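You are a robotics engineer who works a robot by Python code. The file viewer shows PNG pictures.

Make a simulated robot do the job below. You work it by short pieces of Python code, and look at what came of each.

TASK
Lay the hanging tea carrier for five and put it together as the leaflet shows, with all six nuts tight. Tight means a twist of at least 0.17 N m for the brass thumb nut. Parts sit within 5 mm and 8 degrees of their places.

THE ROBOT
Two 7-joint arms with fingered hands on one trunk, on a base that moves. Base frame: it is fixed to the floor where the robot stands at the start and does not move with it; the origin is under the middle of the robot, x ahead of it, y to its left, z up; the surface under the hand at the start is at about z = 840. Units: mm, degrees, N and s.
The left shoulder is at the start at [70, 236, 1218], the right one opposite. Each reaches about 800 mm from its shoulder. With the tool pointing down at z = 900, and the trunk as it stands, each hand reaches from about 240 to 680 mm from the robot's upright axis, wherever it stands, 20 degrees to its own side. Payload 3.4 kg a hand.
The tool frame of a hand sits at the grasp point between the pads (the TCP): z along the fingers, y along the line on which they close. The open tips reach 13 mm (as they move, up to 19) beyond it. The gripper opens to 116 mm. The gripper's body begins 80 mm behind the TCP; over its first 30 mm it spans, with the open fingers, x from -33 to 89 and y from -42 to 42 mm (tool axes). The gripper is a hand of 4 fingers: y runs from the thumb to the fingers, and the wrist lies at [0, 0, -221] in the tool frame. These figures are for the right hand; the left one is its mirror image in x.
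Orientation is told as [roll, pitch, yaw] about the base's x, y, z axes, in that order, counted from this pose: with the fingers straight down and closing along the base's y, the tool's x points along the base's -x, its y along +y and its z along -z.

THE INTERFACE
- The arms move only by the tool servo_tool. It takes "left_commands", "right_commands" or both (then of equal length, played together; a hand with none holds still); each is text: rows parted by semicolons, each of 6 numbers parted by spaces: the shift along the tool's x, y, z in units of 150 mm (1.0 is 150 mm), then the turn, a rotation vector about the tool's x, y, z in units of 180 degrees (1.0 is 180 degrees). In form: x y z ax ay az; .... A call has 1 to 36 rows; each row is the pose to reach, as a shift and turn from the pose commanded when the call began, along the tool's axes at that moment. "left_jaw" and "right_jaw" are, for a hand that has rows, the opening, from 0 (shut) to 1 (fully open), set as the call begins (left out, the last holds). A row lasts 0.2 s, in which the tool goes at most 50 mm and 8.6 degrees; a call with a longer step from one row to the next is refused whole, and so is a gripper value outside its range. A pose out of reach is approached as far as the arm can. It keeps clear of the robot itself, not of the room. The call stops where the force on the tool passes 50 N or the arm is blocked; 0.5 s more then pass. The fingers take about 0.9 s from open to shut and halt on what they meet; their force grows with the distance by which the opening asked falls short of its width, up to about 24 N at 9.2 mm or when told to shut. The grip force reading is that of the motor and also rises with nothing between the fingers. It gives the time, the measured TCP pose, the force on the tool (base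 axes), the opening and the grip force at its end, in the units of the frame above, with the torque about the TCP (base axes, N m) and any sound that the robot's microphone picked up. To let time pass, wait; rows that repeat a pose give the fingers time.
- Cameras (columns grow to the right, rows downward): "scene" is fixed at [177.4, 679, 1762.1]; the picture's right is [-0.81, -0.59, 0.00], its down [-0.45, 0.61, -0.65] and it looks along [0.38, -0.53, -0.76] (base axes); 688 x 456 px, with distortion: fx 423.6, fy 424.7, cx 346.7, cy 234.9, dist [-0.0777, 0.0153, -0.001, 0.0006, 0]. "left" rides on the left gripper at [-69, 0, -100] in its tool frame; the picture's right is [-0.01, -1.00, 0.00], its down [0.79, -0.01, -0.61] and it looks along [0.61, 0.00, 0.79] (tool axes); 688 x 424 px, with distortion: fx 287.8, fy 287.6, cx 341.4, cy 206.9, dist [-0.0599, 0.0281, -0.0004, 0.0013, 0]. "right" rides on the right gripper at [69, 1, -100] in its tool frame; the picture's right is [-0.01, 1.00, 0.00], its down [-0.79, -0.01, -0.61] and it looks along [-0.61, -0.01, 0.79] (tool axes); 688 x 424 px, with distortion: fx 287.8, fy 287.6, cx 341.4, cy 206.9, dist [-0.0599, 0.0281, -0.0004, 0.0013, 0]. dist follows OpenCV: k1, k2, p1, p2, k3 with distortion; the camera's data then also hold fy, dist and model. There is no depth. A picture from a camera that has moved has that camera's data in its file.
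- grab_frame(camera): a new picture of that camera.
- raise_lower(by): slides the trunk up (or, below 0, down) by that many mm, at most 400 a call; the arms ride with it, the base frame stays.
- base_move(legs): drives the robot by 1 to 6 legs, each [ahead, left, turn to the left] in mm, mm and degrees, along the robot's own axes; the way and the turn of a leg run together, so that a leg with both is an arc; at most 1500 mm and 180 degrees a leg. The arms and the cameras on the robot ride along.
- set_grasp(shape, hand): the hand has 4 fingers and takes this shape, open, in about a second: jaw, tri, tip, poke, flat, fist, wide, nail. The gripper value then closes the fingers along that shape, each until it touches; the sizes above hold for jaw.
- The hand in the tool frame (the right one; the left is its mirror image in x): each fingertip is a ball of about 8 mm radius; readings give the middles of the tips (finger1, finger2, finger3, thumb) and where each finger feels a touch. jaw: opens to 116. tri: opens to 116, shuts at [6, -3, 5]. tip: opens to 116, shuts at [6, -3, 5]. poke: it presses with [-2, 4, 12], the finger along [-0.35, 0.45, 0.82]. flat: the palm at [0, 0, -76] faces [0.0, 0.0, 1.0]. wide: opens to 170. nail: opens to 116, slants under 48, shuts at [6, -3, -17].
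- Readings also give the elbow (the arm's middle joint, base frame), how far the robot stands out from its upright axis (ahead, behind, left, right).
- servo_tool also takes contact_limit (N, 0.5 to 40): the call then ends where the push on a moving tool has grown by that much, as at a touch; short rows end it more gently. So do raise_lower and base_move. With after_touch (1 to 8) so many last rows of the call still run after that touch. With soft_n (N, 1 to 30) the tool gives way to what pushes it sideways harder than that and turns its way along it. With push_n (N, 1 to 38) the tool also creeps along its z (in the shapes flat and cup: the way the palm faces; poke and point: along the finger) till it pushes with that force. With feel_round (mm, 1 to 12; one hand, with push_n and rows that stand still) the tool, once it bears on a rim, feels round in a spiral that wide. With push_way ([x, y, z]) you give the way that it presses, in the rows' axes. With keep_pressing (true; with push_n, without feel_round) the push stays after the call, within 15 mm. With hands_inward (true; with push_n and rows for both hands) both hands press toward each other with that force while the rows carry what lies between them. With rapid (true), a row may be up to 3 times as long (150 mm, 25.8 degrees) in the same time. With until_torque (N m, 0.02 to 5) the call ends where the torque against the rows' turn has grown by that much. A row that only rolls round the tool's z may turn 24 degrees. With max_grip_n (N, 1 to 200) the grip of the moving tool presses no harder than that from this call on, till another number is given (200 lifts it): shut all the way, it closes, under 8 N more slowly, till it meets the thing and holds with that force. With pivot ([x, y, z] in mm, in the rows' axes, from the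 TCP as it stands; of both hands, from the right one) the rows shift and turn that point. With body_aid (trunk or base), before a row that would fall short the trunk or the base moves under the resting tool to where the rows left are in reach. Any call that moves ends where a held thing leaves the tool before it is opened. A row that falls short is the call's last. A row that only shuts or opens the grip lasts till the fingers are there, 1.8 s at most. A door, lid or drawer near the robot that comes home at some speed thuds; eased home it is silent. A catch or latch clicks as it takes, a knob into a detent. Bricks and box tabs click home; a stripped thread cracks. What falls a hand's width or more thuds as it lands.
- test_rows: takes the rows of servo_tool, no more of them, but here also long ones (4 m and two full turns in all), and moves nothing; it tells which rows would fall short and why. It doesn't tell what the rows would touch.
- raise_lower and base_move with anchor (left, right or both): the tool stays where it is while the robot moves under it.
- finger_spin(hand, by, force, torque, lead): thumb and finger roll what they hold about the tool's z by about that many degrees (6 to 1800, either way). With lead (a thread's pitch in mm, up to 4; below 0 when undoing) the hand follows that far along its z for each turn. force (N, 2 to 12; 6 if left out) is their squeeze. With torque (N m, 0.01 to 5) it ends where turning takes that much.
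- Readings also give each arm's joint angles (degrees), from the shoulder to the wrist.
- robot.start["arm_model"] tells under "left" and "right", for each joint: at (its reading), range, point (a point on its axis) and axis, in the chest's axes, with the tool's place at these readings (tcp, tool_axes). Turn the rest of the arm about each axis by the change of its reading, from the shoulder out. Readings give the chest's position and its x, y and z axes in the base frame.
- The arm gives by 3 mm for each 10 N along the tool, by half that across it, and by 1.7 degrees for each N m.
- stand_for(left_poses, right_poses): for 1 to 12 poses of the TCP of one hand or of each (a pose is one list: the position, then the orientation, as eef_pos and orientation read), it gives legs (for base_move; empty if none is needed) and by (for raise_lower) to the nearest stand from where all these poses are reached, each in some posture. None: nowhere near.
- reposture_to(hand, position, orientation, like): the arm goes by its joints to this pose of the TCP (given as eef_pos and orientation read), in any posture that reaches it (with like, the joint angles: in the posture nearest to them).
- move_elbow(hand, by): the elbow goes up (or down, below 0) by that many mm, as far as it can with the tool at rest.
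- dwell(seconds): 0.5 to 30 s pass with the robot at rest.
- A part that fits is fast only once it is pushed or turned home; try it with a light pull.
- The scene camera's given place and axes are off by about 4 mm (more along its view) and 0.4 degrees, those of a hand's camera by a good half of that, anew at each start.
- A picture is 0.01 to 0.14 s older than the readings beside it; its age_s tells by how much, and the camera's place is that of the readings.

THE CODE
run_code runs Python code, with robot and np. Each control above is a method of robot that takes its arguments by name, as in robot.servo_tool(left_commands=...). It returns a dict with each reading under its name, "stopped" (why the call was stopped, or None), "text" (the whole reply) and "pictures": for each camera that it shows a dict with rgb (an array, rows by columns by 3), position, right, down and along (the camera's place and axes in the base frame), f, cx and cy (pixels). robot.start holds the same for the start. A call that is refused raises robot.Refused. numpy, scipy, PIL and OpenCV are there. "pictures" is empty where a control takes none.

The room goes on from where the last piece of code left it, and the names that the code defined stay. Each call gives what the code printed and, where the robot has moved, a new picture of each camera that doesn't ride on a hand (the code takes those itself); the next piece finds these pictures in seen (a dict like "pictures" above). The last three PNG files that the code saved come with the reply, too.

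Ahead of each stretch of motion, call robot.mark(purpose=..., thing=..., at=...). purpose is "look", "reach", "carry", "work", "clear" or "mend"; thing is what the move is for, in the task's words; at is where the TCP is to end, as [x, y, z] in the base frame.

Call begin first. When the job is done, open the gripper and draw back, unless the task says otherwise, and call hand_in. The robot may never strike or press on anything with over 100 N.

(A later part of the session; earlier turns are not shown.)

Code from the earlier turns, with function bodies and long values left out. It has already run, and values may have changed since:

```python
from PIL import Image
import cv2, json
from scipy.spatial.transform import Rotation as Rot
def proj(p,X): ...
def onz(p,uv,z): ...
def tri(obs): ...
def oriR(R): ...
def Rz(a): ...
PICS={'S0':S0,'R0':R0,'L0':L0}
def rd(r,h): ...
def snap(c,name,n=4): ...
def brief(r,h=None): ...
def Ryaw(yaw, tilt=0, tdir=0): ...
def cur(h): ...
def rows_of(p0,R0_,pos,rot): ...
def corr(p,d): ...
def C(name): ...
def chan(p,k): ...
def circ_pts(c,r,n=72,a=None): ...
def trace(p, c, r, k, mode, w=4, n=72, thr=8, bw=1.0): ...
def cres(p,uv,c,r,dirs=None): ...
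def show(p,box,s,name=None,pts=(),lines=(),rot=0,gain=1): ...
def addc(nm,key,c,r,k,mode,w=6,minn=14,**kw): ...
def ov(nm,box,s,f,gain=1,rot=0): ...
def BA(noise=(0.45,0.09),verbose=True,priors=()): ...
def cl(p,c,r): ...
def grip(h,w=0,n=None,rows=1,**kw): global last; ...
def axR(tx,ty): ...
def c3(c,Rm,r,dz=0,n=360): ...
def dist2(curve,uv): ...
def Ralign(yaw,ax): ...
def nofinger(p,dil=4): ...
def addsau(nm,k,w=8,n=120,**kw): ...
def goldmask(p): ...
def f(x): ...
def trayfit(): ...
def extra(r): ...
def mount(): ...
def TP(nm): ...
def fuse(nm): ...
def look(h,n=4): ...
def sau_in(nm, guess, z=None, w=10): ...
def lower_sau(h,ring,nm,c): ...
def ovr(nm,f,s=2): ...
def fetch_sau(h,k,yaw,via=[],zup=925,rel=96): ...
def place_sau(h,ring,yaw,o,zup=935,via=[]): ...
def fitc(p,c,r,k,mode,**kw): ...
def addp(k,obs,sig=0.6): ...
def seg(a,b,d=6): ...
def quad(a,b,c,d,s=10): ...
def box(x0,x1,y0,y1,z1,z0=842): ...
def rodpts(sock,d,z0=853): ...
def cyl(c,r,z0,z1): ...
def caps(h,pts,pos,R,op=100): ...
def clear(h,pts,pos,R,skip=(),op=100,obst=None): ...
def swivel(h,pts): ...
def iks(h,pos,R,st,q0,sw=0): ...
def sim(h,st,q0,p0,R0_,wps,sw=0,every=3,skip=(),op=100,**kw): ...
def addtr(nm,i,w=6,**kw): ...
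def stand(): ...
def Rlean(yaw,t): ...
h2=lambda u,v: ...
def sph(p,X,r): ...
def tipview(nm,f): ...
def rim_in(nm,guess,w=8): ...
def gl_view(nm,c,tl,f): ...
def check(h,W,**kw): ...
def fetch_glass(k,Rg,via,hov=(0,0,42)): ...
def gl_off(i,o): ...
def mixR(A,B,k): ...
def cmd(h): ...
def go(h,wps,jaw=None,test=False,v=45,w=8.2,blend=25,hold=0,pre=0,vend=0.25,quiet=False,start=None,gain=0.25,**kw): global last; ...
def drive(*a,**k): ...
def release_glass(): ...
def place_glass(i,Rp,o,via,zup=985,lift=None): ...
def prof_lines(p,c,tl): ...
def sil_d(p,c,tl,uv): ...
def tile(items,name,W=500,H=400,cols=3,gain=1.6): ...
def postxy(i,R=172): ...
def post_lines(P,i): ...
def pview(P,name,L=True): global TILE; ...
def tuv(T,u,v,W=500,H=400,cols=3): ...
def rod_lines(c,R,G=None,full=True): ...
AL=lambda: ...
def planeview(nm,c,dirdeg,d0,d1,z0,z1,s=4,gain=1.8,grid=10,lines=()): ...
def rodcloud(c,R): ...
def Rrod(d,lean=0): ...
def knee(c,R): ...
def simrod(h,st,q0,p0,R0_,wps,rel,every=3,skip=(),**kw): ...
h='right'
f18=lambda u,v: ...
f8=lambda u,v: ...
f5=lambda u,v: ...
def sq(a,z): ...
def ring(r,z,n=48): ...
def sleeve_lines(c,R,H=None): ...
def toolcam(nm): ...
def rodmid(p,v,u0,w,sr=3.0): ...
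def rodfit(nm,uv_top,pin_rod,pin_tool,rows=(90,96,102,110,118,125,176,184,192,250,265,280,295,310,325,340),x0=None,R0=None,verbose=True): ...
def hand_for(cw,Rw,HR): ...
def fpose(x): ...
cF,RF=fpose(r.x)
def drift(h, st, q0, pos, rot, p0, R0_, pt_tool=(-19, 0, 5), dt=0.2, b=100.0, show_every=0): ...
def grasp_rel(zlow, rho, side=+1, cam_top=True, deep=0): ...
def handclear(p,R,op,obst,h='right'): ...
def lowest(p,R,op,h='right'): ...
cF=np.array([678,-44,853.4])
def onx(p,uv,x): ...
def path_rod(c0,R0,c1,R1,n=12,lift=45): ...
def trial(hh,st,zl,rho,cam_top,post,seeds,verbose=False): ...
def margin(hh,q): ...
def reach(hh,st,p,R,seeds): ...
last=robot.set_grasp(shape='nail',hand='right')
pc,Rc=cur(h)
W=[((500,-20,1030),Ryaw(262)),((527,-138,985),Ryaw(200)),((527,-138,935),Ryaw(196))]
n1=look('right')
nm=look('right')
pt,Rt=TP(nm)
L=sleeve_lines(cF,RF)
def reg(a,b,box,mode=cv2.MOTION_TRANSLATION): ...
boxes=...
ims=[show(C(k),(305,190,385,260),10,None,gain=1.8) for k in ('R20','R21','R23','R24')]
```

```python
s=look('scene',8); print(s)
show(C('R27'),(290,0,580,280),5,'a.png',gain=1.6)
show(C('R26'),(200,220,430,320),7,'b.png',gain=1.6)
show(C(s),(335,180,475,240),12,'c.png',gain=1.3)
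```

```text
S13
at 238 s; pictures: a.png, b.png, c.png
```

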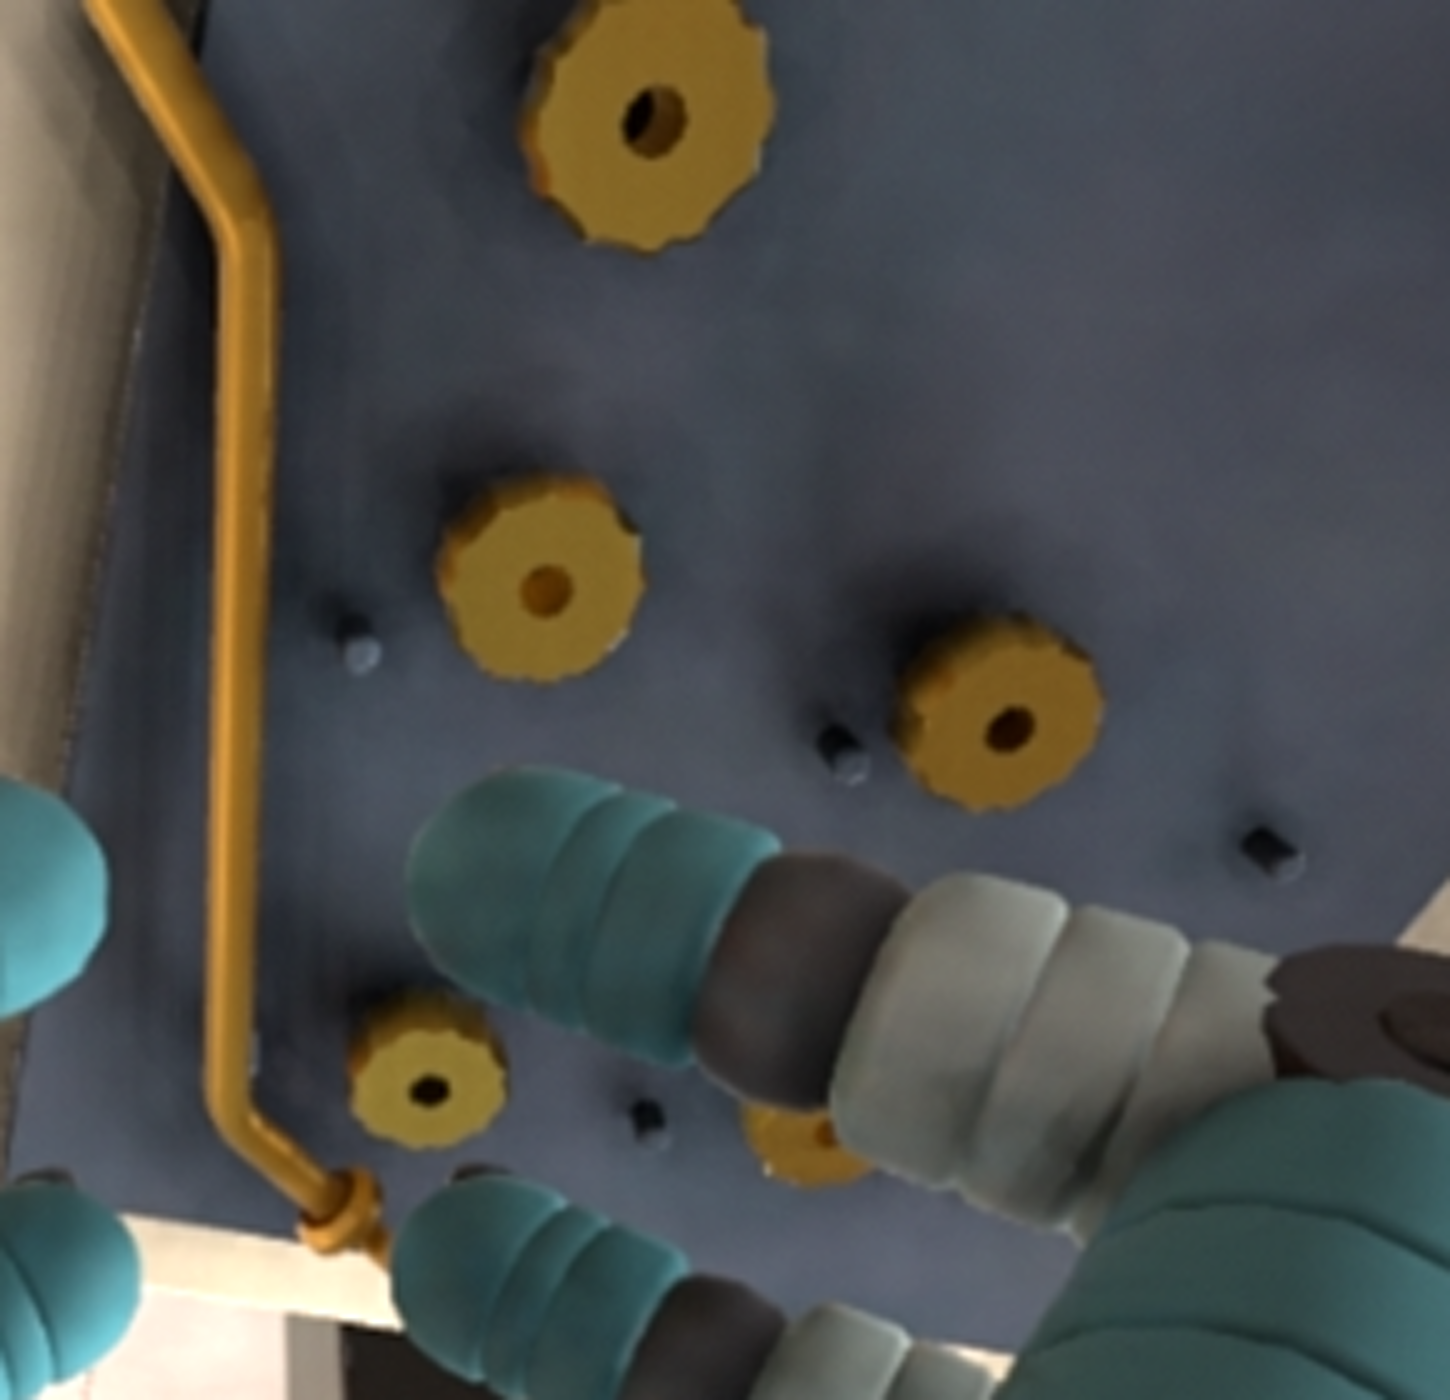

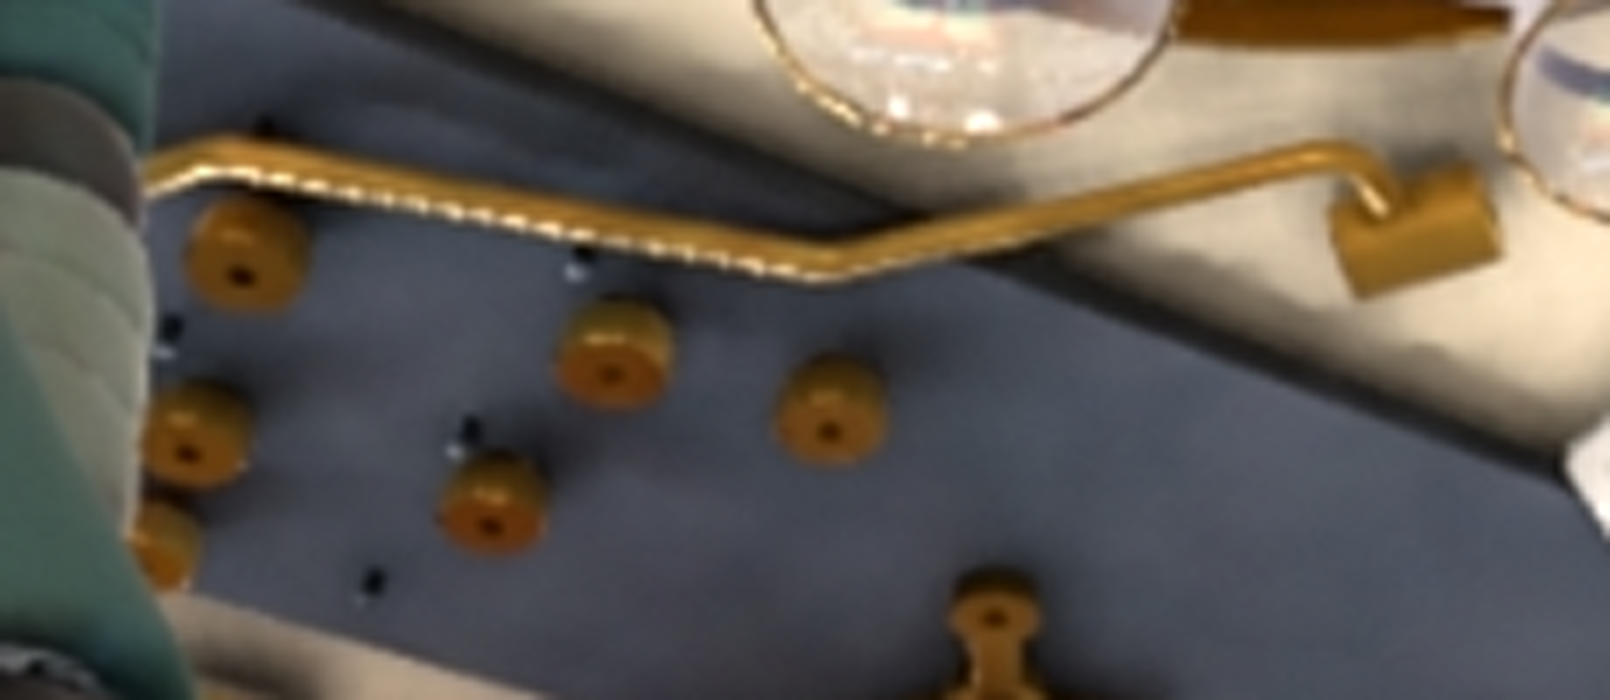

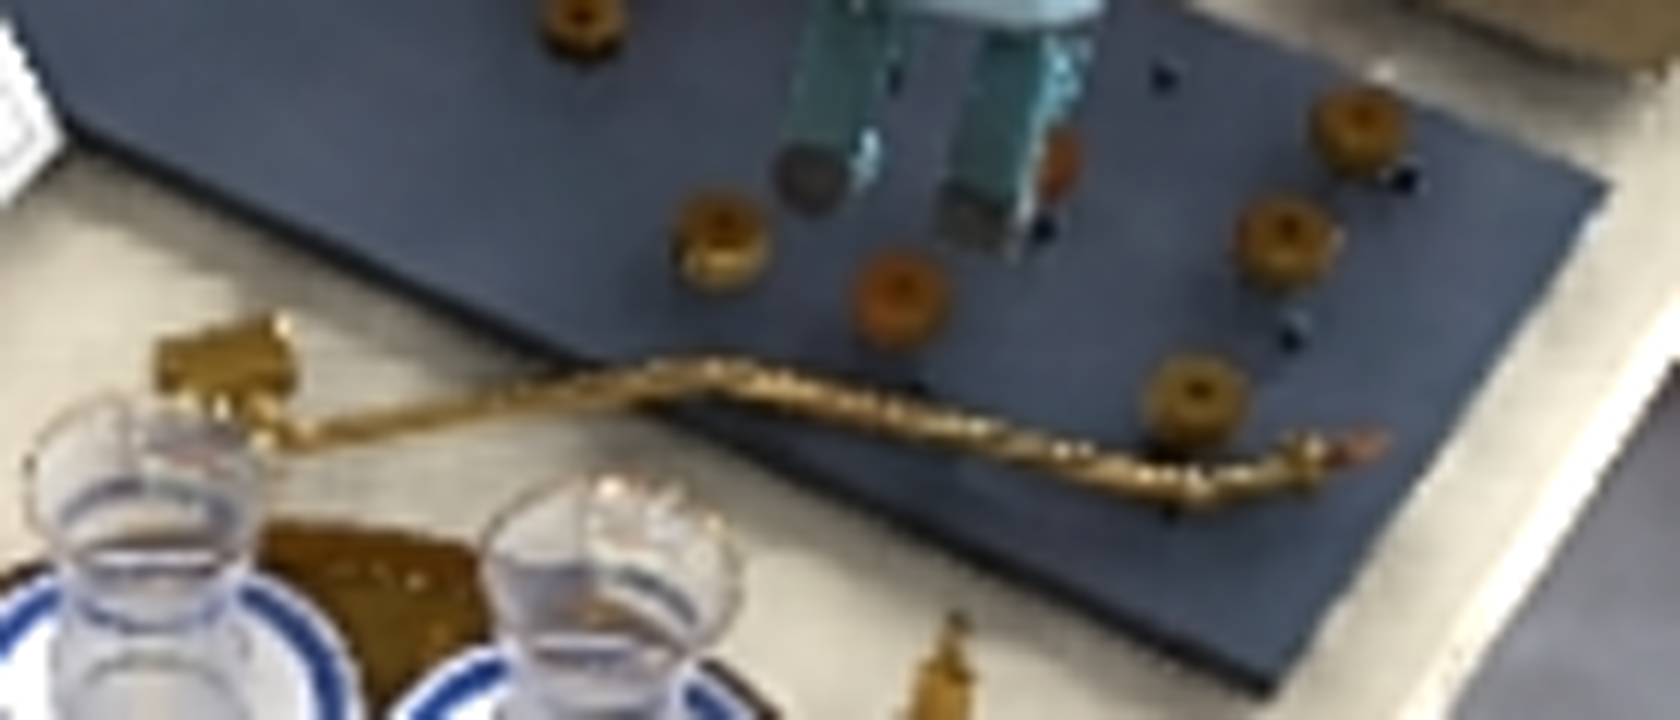

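```python
f27=lambda u,v:(C('R27'),(290+u/5-.5,0+v/5-.5)); f26=lambda u,v:(C('R26'),(200+u/7-.5,220+v/7-.5)); fs13=lambda u,v:(C('S13'),(335+u/12-.5,180+v/12-.5))
T={}
for k,o in {'knee':[f27(247,225),f26(825,262)],'bend':[f27(228,1115),f26(222,158)],'nA':[f27(655,122),f26(828,431)],'nB':[f27(546,591),f26(611,374)],'nC':[f27(1010,729),f26(490,525)],'nD':[f27(429,1091),f26(241,275)],'nE':[f27(828,1135),f26(187,453)],
            'p1':[f27(362,653),f26(576,271)],'p2':[f27(850,767),f26(457,447)],'p3':[f27(1286,863),f26(368,598)],'p4':[f27(651,1133),f26(166,343)],
            'collar':[f27(340,1213),fs13(1303,462)],'kneeS':[f27(247,225),fs13(715,372)],'bendS':[f27(228,1115),fs13(1190,485)],'nDS':[f27(429,1091),fs13(1198,390)],'nBS':[f27(546,591),fs13(900,287)]}.items():
    X,e=tri(o); T[k]=X; print(k,X.round(1),e)
print(np.linalg.norm(T['knee']-T['bend']))
print('nF',onz(*fs13(1362,120),867), 'nE',onz(*fs13(1288,228),867))
print([tri([f26(*a),fs13(*b)]) for a,b in (((1418,235),(226,355)),((1335,155),(290,440)))])
```

```text
knee [ 572.3 -125.   855.7] [[-0.2, -0.6], [-0.2, 0.0]]
bend [ 454.5 -153.6  864.6] [[-0.4, -1.1], [-0.6, 0.4]]
nA [ 593.8 -161.9  866. ] [[-0.2, -1.1], [-0.3, 0.0]]
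nB [ 545.5 -169.3  866.5] [[-0.3, -1.1], [-0.4, 0.2]]
nC [ 544.9 -233.8  866.3] [[-0.4, -1.0], [-0.4, 0.2]]
nD [ 468.6 -181.5  866.7] [[-0.3, -0.8], [-0.4, 0.3]]
nE [ 477.2 -244.3  867.5] [[-0.4, -0.8], [-0.4, 0.3]]
p1 [ 528.7 -152.2  858.4] [[-0.1, -0.3], [-0.1, 0.1]]
p2 [ 530.7 -222.1  857.4] [[-0.0, -0.1], [-0.0, 0.0]]
p3 [ 534.8 -291.1  857.6] [[-0.3, -0.6], [-0.2, 0.2]]
p4 [ 462.8 -223.1  857.6] [[-0.3, -0.6], [-0.3, 0.2]]
collar [ 437.  -177.4  863.2] [[-0.4, -0.5], [0.1, -0.1]]
kneeS [ 572.3 -125.   855.2] [[-0.2, -0.9], [0.2, -0.0]]
bendS [ 454.9 -153.1  865.1] [[-0.9, -1.3], [0.3, -0.2]]
nDS [ 468.3 -181.4  866.2] [[-0.7, -0.9], [0.2, -0.2]]
nBS [ 545.6 -169.1  865.9] [[-0.8, -1.6], [0.3, -0.1]]
121.4997144978501
nF [ 479.69 -291.74  867.  ] nE [ 476.7  -244.14  867.  ]
[(array([673.95, -56.35, 854.34]), [[-0.2, 0.9], [-0.1, 0.4]]), (array([649.79, -50.77, 846.01]), [[0.0, -0.3], [0.0, -0.2]])]
at 238 s; pictures: none, as the robot has not moved
```

```python
Kw=np.array([572.3,-125.0,855.6]); Bw=np.array([454.6,-153.4,864.8]); uS=(Bw-Kw)/np.linalg.norm(Bw-Kw)
xg=-uS; zg=np.array([0,0,-1.]); zg=zg-xg*(zg@xg); zg/=np.linalg.norm(zg); Rg=np.c_[xg,np.cross(zg,xg),zg]
pg=Kw+uS*79-zg*4.0; print(pg,oriR(Rg))
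last=robot.set_grasp(shape='jaw',hand='right')
go(h,[(pg+[0,0,20],Rg)],jaw=14,v=14,start=TP('R27'),pre=1)
print(last['right_fingertips'])
nm=look('right'); pt,Rt=TP(nm); print(nm,pt,oriR(Rt))
p=C(nm)
show(p,(170,0,520,330),4,'a.png',gain=1.5,lines=[proj(p,seg(Kw,Bw,5))],pts=[proj(p,pt+np.array([(a,b,25) for a in (-19,19) for b in (-15,15)])@Rt.T)])
```

```text
[ 496.02 -143.41  865.57] [   0.     -4.35 -166.43]
t 242.1 stopped None base [117.5, -281.4, 66.6] chest z 1322.4
right [496.1, -141.8, 885.5] [0.0, -4.1, -166.6] F [0.2, -0.1, 0.8] T [0.01, 0.0, 0.0] w 13.3 g 0.2 q [51.6, 80.1, -96.2, 125.9, -120.1, 58.8, 16.6]
  err [ 0.08  1.61 -0.07]
[[19.1, 14.5, 5.5], [-19.2, 14.4, 4.5], [-18.9, -13.9, 5.3], [18.6, -15.4, 5.1]]
R28 [ 496.77 -142.63  885.43] [   0.06   -4.19 -166.56]
at 242 s; pictures: scene, a.png
```

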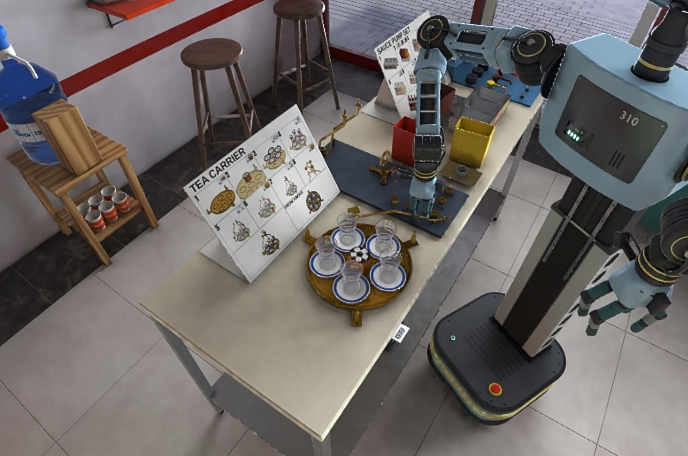

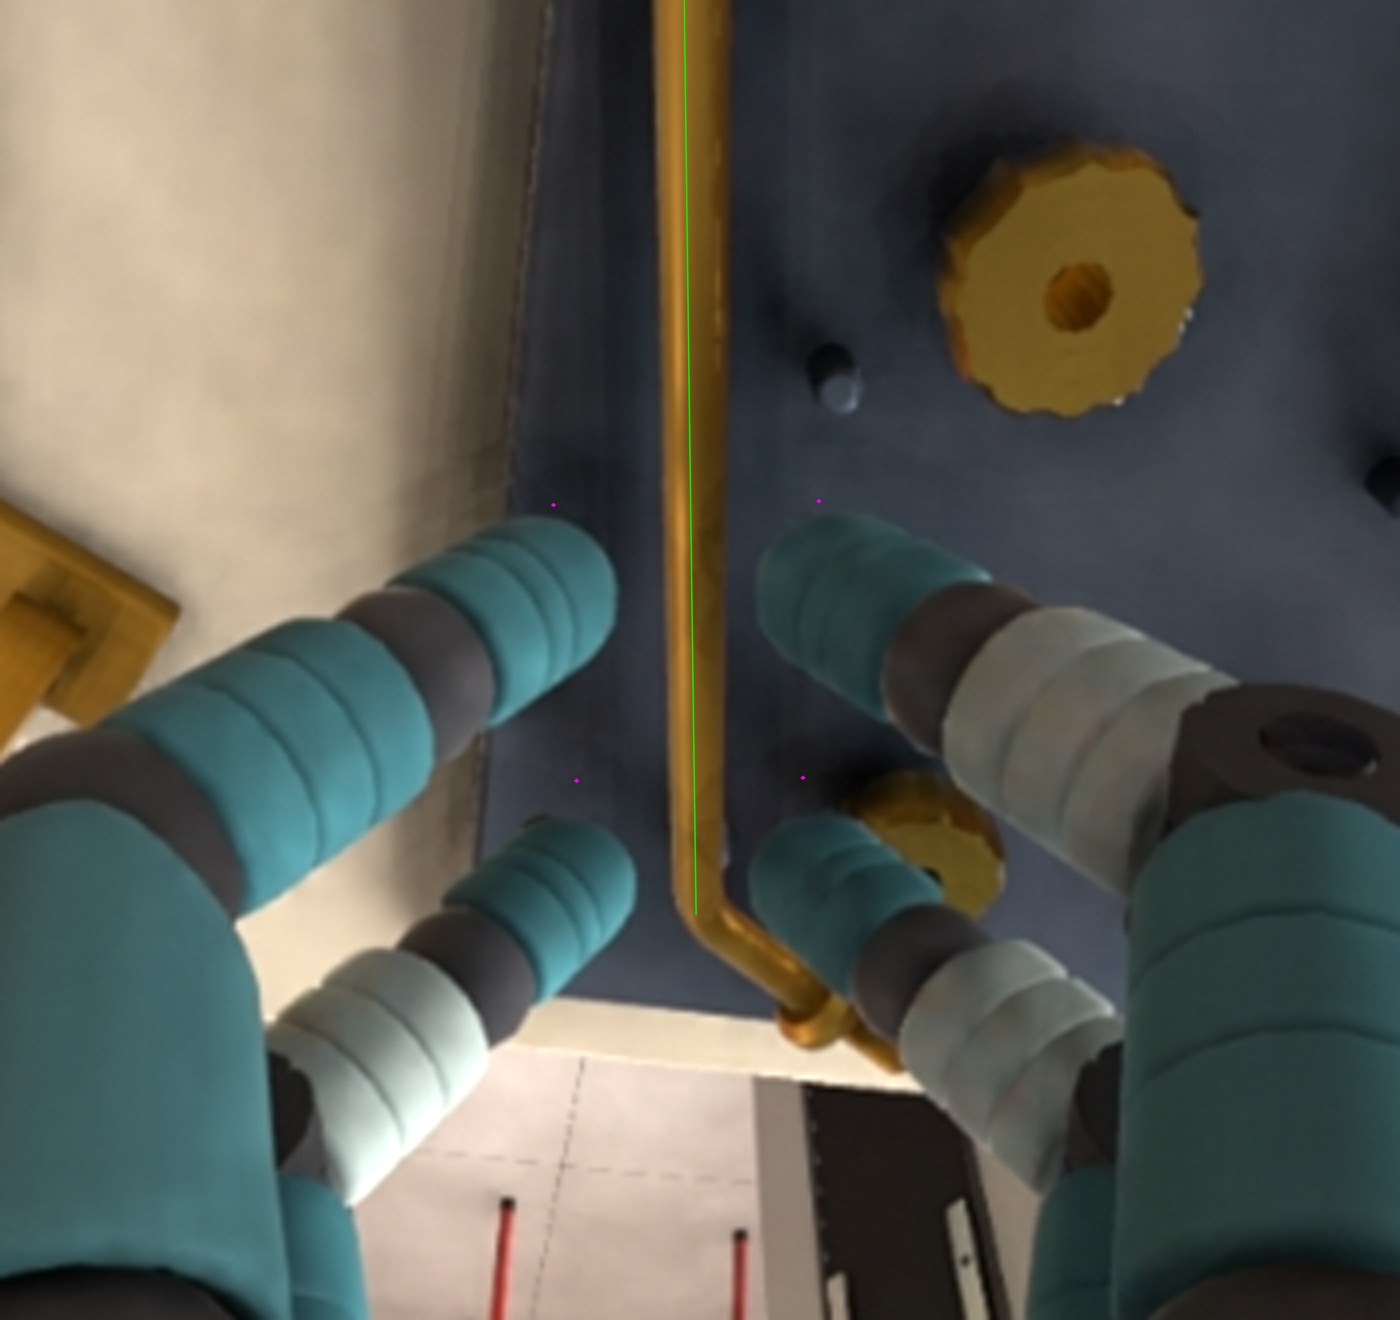

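```python
go(h,[(pg+[0,0,-0.3],Rg)],v=5,start=TP('R28'),contact_limit=3,hold=2)
print(last['right_fingertips'],last.get('right_touch'),last.get('right_mean force'))
nm=look('right'); pt,Rt=TP(nm); print(nm,pt,oriR(Rt)); print('rod in tool',[(Rt.T@(Kw+uS*s-pt)).round(1) for s in (60,98)])
p=C(nm)
show(p,(170,0,520,330),4,'a.png',gain=1.5,lines=[proj(p,seg(Kw,Bw,5))])
```

```text
t 245.5 stopped stopped in row 9 (right hand): the force on the tool changed by as much as was asked; the commanded pose now lies on the row's line, as far along as the tool got base [117.5, -281.4, 66.6] chest z 1322.4
right [495.5, -143.9, 866.1] [0.0, -4.0, -166.7] F [0.2, 0.1, 1.4] T [0.02, -0.04, -0.02] w 14.6 g 0.1 q [53.2, 77.2, -101.1, 122.4, -122.1, 55.7, 17.9]
  err [-0.53 -0.51  0.03]
[[18.5, 14.8, 3.7], [-19.2, 14.4, 4.5], [-18.9, -13.9, 5.3], [18.6, -15.4, 5.1]] [None, None, None, [23.4, -16.3, 14.5]] [0.41, 0.15, 1.06]
R29 [ 496.06 -143.87  865.78] [  -0.04   -4.07 -166.58]
rod in tool [array([19.1, -0.5,  4.3]), array([-18.9,  -0.4,   4.1])]
at 245 s; pictures: scene, a.png
```

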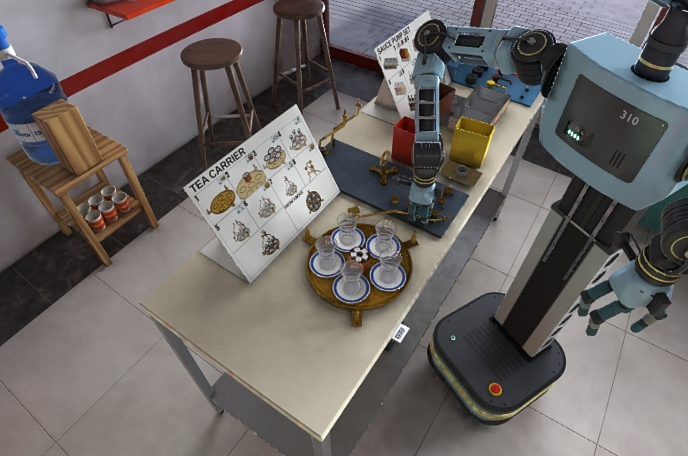

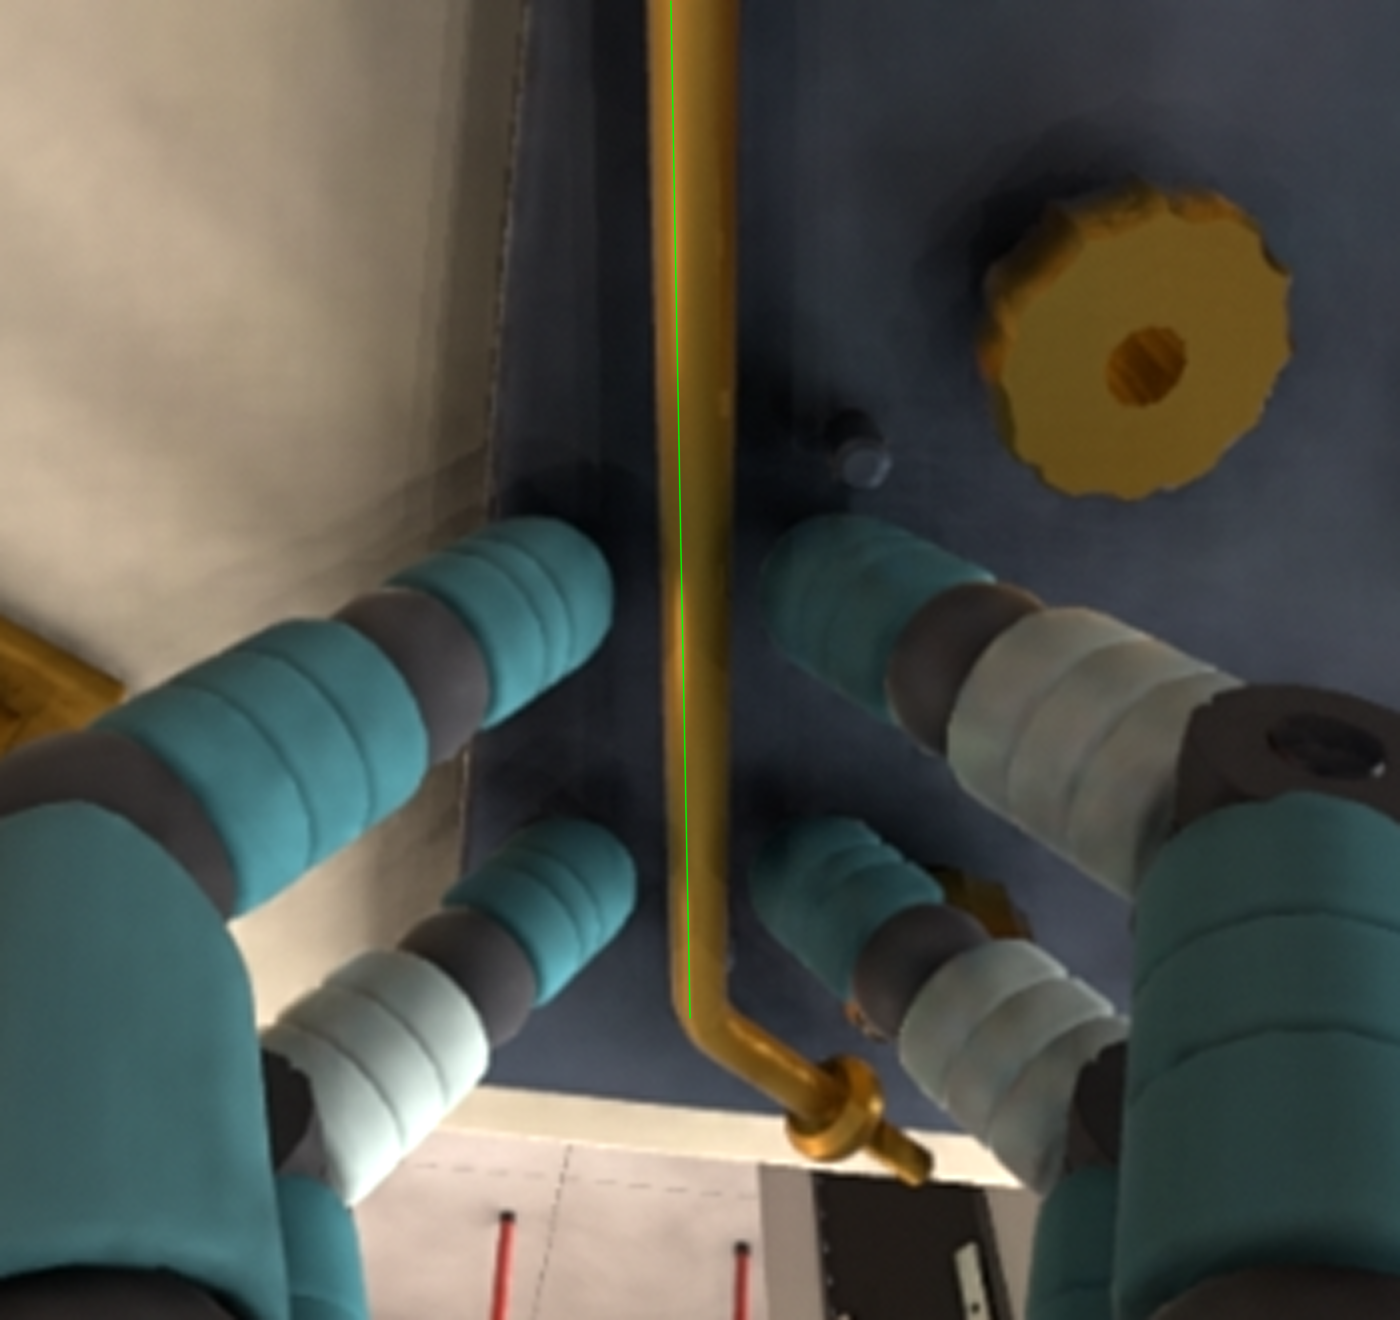

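```python
grip(h,0,rows=2)
print(last.get('right_mean force'))
nm=look('right'); pt,Rt=TP(nm); print(nm,pt,oriR(Rt))
p=C(nm)
show(p,(170,0,520,330),4,'a.png',gain=1.5,lines=[proj(p,seg(Kw,Bw,5))])
```

```text
t 246.5 stopped None base [117.5, -281.4, 66.6] chest z 1322.4
right [493.8, -142.2, 866.9] [-0.1, -4.2, -166.5] F [0.3, 1.1, 2.0] T [0.02, 0.04, 0.03] w 3.2 g 24.7 q [53.2, 77.2, -101.1, 122.4, -122.0, 55.6, 17.8]
  tips [[18.6, 7.7, 4.5], [-19.3, 6.9, 4.2], [-18.9, -8.2, 3.3], [18.8, -7.6, 3.6]] {'right_touch': [[18.4, 2.3, 6.9], [-17.4, 2.6, 6.3], [-19.0, -3.3, 5.8], [19.0, -3.2, 6.2]]}
[0.11, 0.78, 2.16]
R30 [ 494.61 -143.11  865.97] [  -0.11   -4.2  -166.47]
at 247 s; pictures: scene, a.png
```

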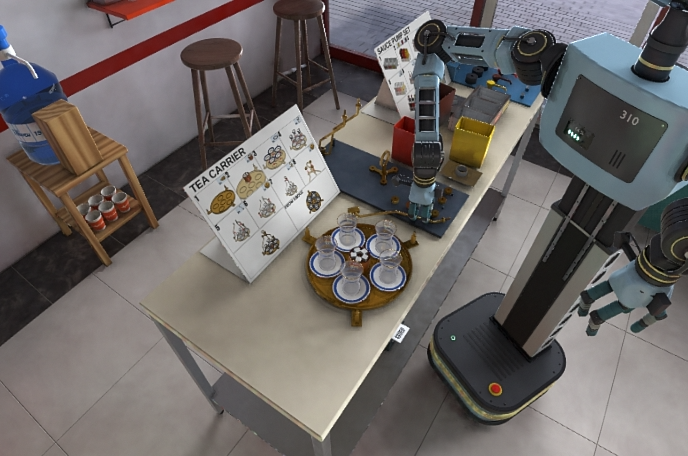

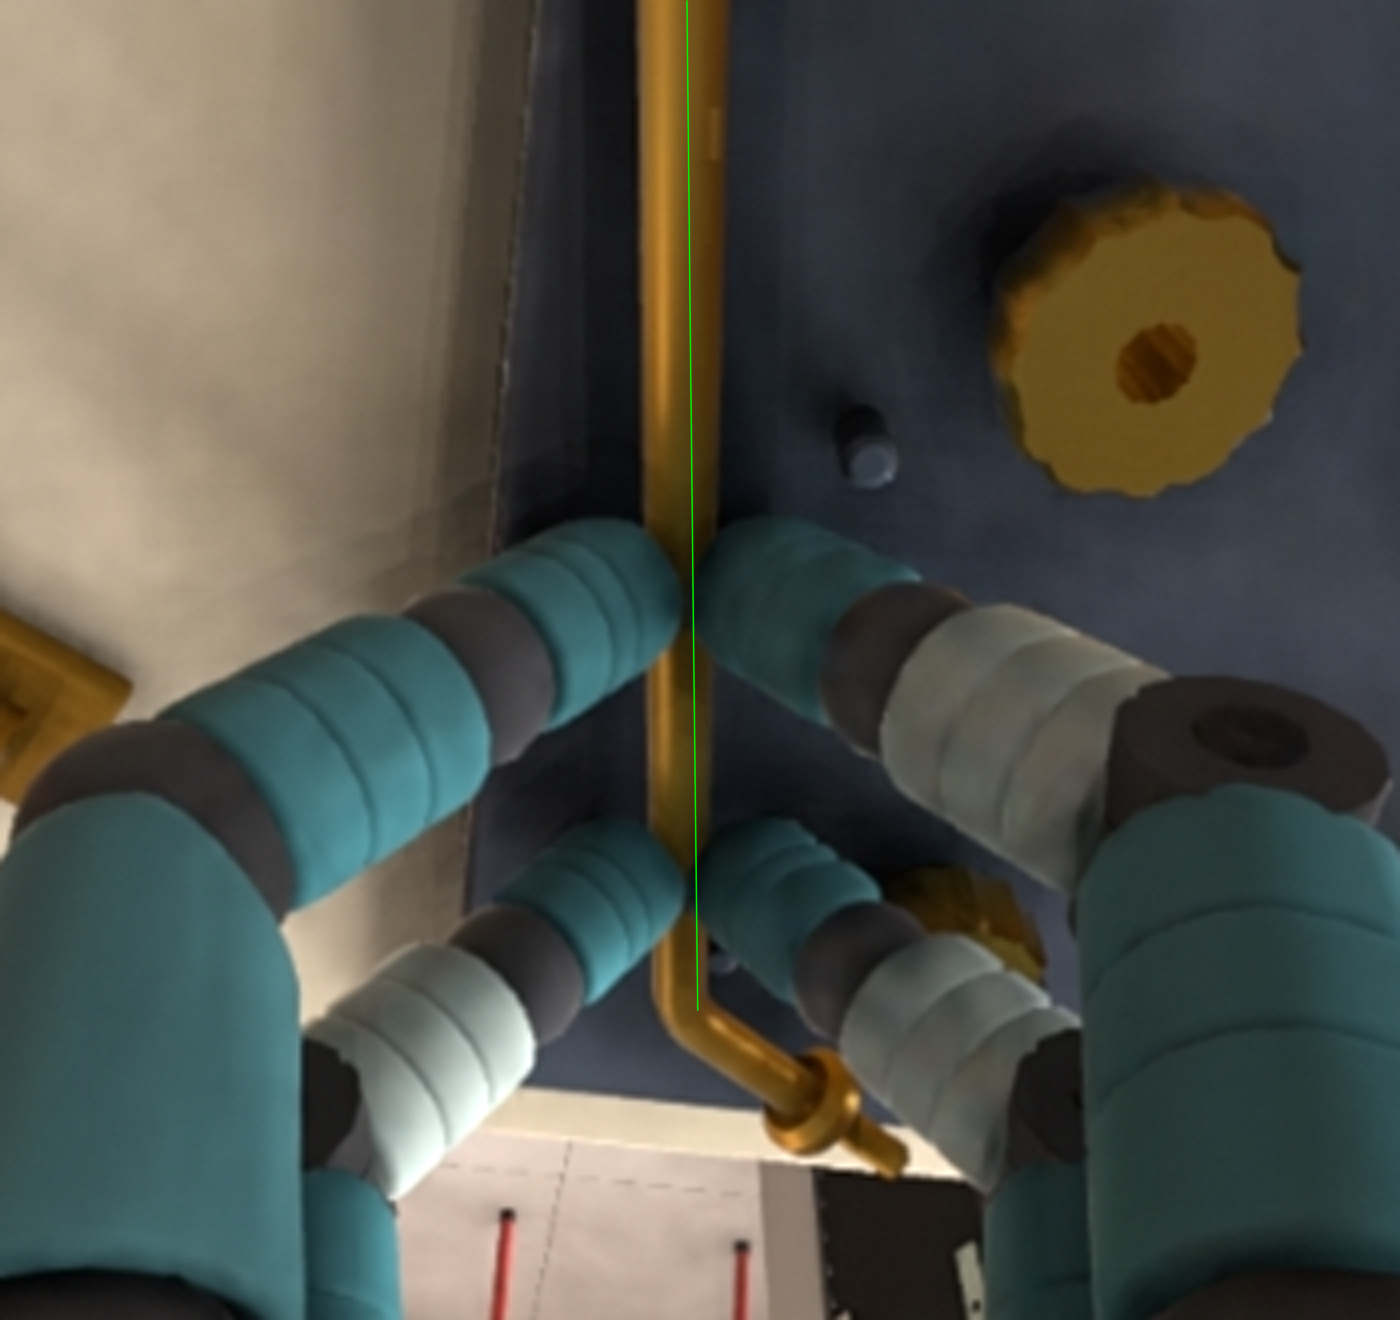

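```python
pc,Rc=cmd(h); pm,Rm=TP('R30')
Kn=pm+Rm@np.array([79-1.3,-0.4,7.8]); print('knee now',Kn,'cmd',pc)
piv=np.array([662,-53,849.]); ax=np.array([np.cos(np.radians(147)),np.sin(np.radians(147)),0])
def about(p,R,c,Q): return c+Q@(p-c),Q@R
Qup=lambda a:Rot.from_rotvec(ax*np.radians(a)).as_matrix()
sg=1 if (Qup(5)@(pc-piv))[2]>(pc-piv)[2] else -1
def stage(a,yaw,shift):
    p,R=about(pc,Rc,piv,Rz(yaw)@Qup(sg*a)); k=piv+Rz(yaw)@Qup(sg*a)@(Kn-piv); return p+shift,R,k+shift
p1,R1,k1=stage(6.6,0,np.zeros(3))
_,R2,k2=stage(6.6,18.4,np.zeros(3)); u2=-R2[:,0]; n2=np.cross([0,0,1],u2); n2/=np.linalg.norm(n2)
sh=np.r_[(T['nB']-36*u2-1.0*n2-k2)[:2],0]; print('shift',sh)
p2,R2,k2=stage(6.6,18.4,sh); p3,R3,k3=stage(5.2,18.4,sh)
print(p1,p2,p3,oriR(R3),'knee',k3,'axis over nut',k2+36*u2,k3-36*R3[:,0])
W=[(p1,R1),(p2,R2)]
check(h,W+[(p3,R3)],v=10,w=3,blend=4)
go(h,[(p1,R1)],v=5,w=2,hold=1,gain=0)
print(last['right_fingertips'],last.get('right_touch'))
nm=look('right'); pt,Rt=TP(nm); print(nm,pt,oriR(Rt))
Image.fromarray(np.hstack([show(C(k),(270,0,470,330),4,None,gain=1.5) for k in ('R30',nm)])).save('a.png')
```

```text
knee now [ 569.3  -124.72  852.5 ] cmd [ 495.9  -143.51  866.07]
shift [-21.61  -0.78   0.  ]
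[ 497.56 -140.94  885.08] [ 512.13 -189.13  885.08] [ 511.92 -189.93  881.08] [   3.61   -8.02 -148.49] knee [ 575.27 -150.34  862.51] axis over nut [ 545.   -168.5   870.84] [ 544.88 -168.97  867.54]
t 248.0 stopped stopped in row 5 (right hand): the held thing left the tool; the commanded pose is now the measured one base [117.5, -281.4, 66.6] chest z 1322.4
right [496.3, -142.6, 875.1] [2.0, -6.4, -166.9] F [0.4, 0.0, 0.2] T [0.02, 0.03, 0.03] w 0.4 g 16.4 q [54.5, 77.2, -99.8, 121.7, -116.2, 58.4, 14.4]
  err [0. 0. 0.]
[[18.4, 3.5, 2.0], [-19.2, 3.5, 2.8], [-19.4, -4.7, 3.7], [18.8, -4.5, 3.2]] None
R31 [ 496.17 -143.37  874.52] [   2.03   -6.38 -166.84]
at 248 s; pictures: scene, a.png
```

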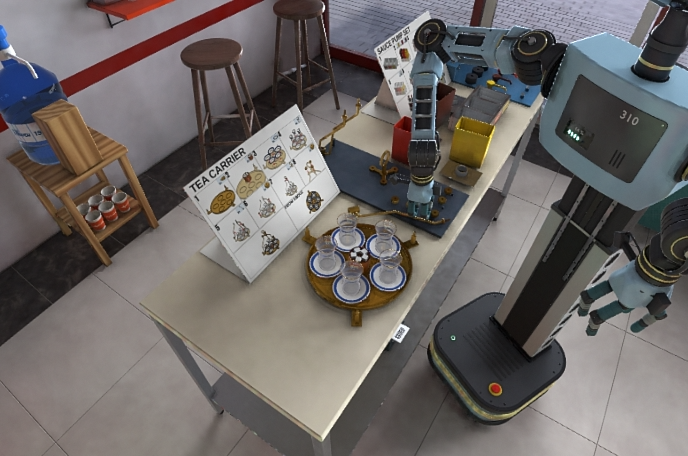

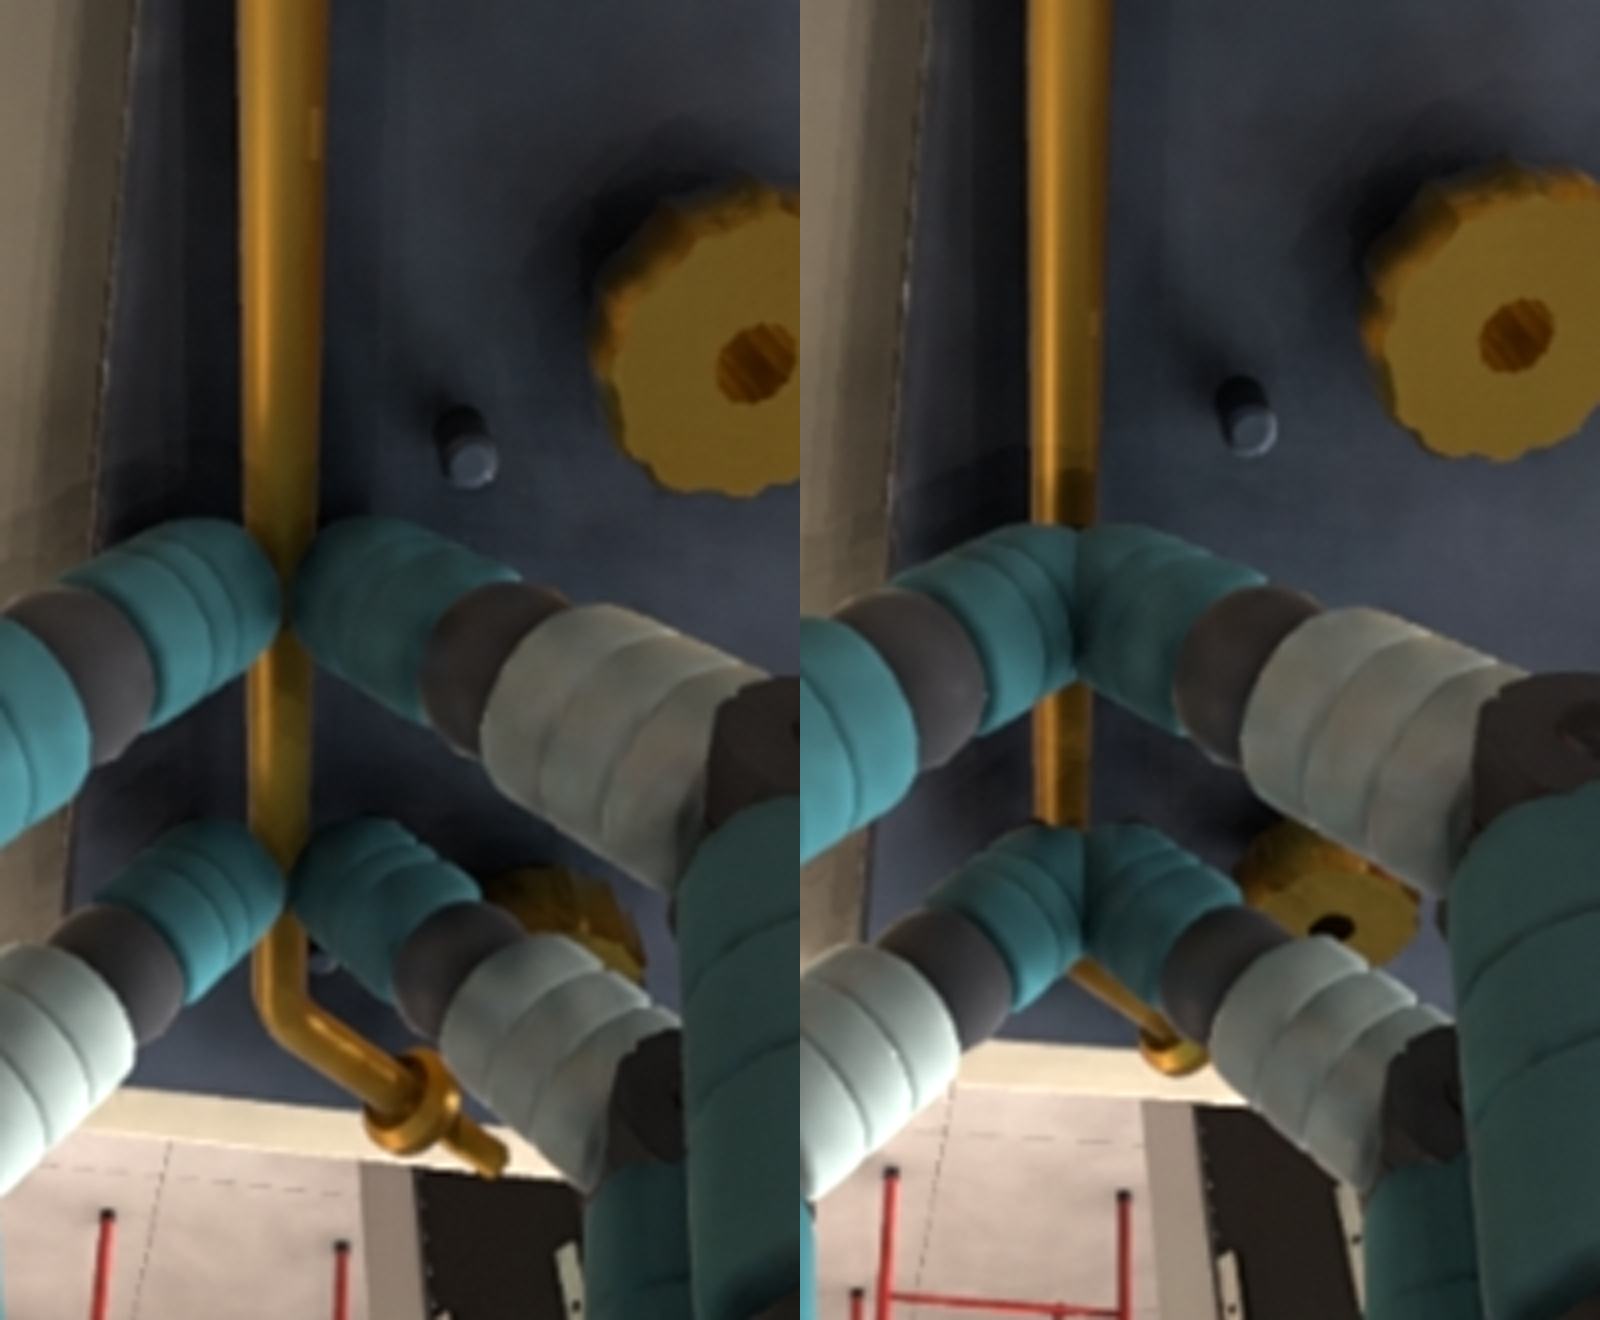

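```python
pc,Rc=cmd(h)
Rg=Ryaw(193.6)
go(h,[((498,-141.5,897),Rg)],v=15,w=4,jaw=14)
last=robot.set_grasp(shape='nail',hand='right')
go(h,[((498,-141.5,862),Rg)],jaw=15,v=12,pre=4)
print(last['right_fingertips'],last['right_grip_width'])
nm=look('right'); pt,Rt=TP(nm); print(nm,pt,oriR(Rt))
p=C(nm)
show(p,(170,0,520,330),4,'a.png',gain=1.5,lines=[proj(p,seg(Kw,Bw,5))])
s=look('scene',8); show(C(s),(335,180,475,240),12,'c.png',gain=1.3); print(s)
```

```text
t 249.2 stopped None base [117.5, -281.4, 66.6] chest z 1322.4
right [497.6, -141.0, 896.1] [0.0, 0.2, -166.2] F [-0.8, 0.4, 0.5] T [-0.02, -0.03, 0.01] w 13.8 g 0.0 q [54.7, 80.2, -99.3, 129.3, -126.0, 61.6, 21.9]
  err [-0.4  0.5 -0.9]
t 254.0 stopped None base [117.5, -281.4, 66.6] chest z 1322.4
right [496.7, -142.4, 861.3] [0.0, 0.2, -166.2] F [0.4, -0.7, 0.2] T [0.02, 0.0, 0.03] w 15.5 g 0.2 q [51.3, 76.0, -100.7, 123.5, -129.5, 57.7, 23.2]
  err [-1.3 -0.9 -0.7]
[[18.5, 15.5, -16.8], [-19.0, 16.3, -16.2], [-19.7, -15.5, -17.0], [18.9, -15.5, -17.5]] 15.5
R32 [ 497.8  -143.13  860.95] [   0.05    0.15 -166.16]
S14
at 254 s; pictures: scene, a.png, c.png
```

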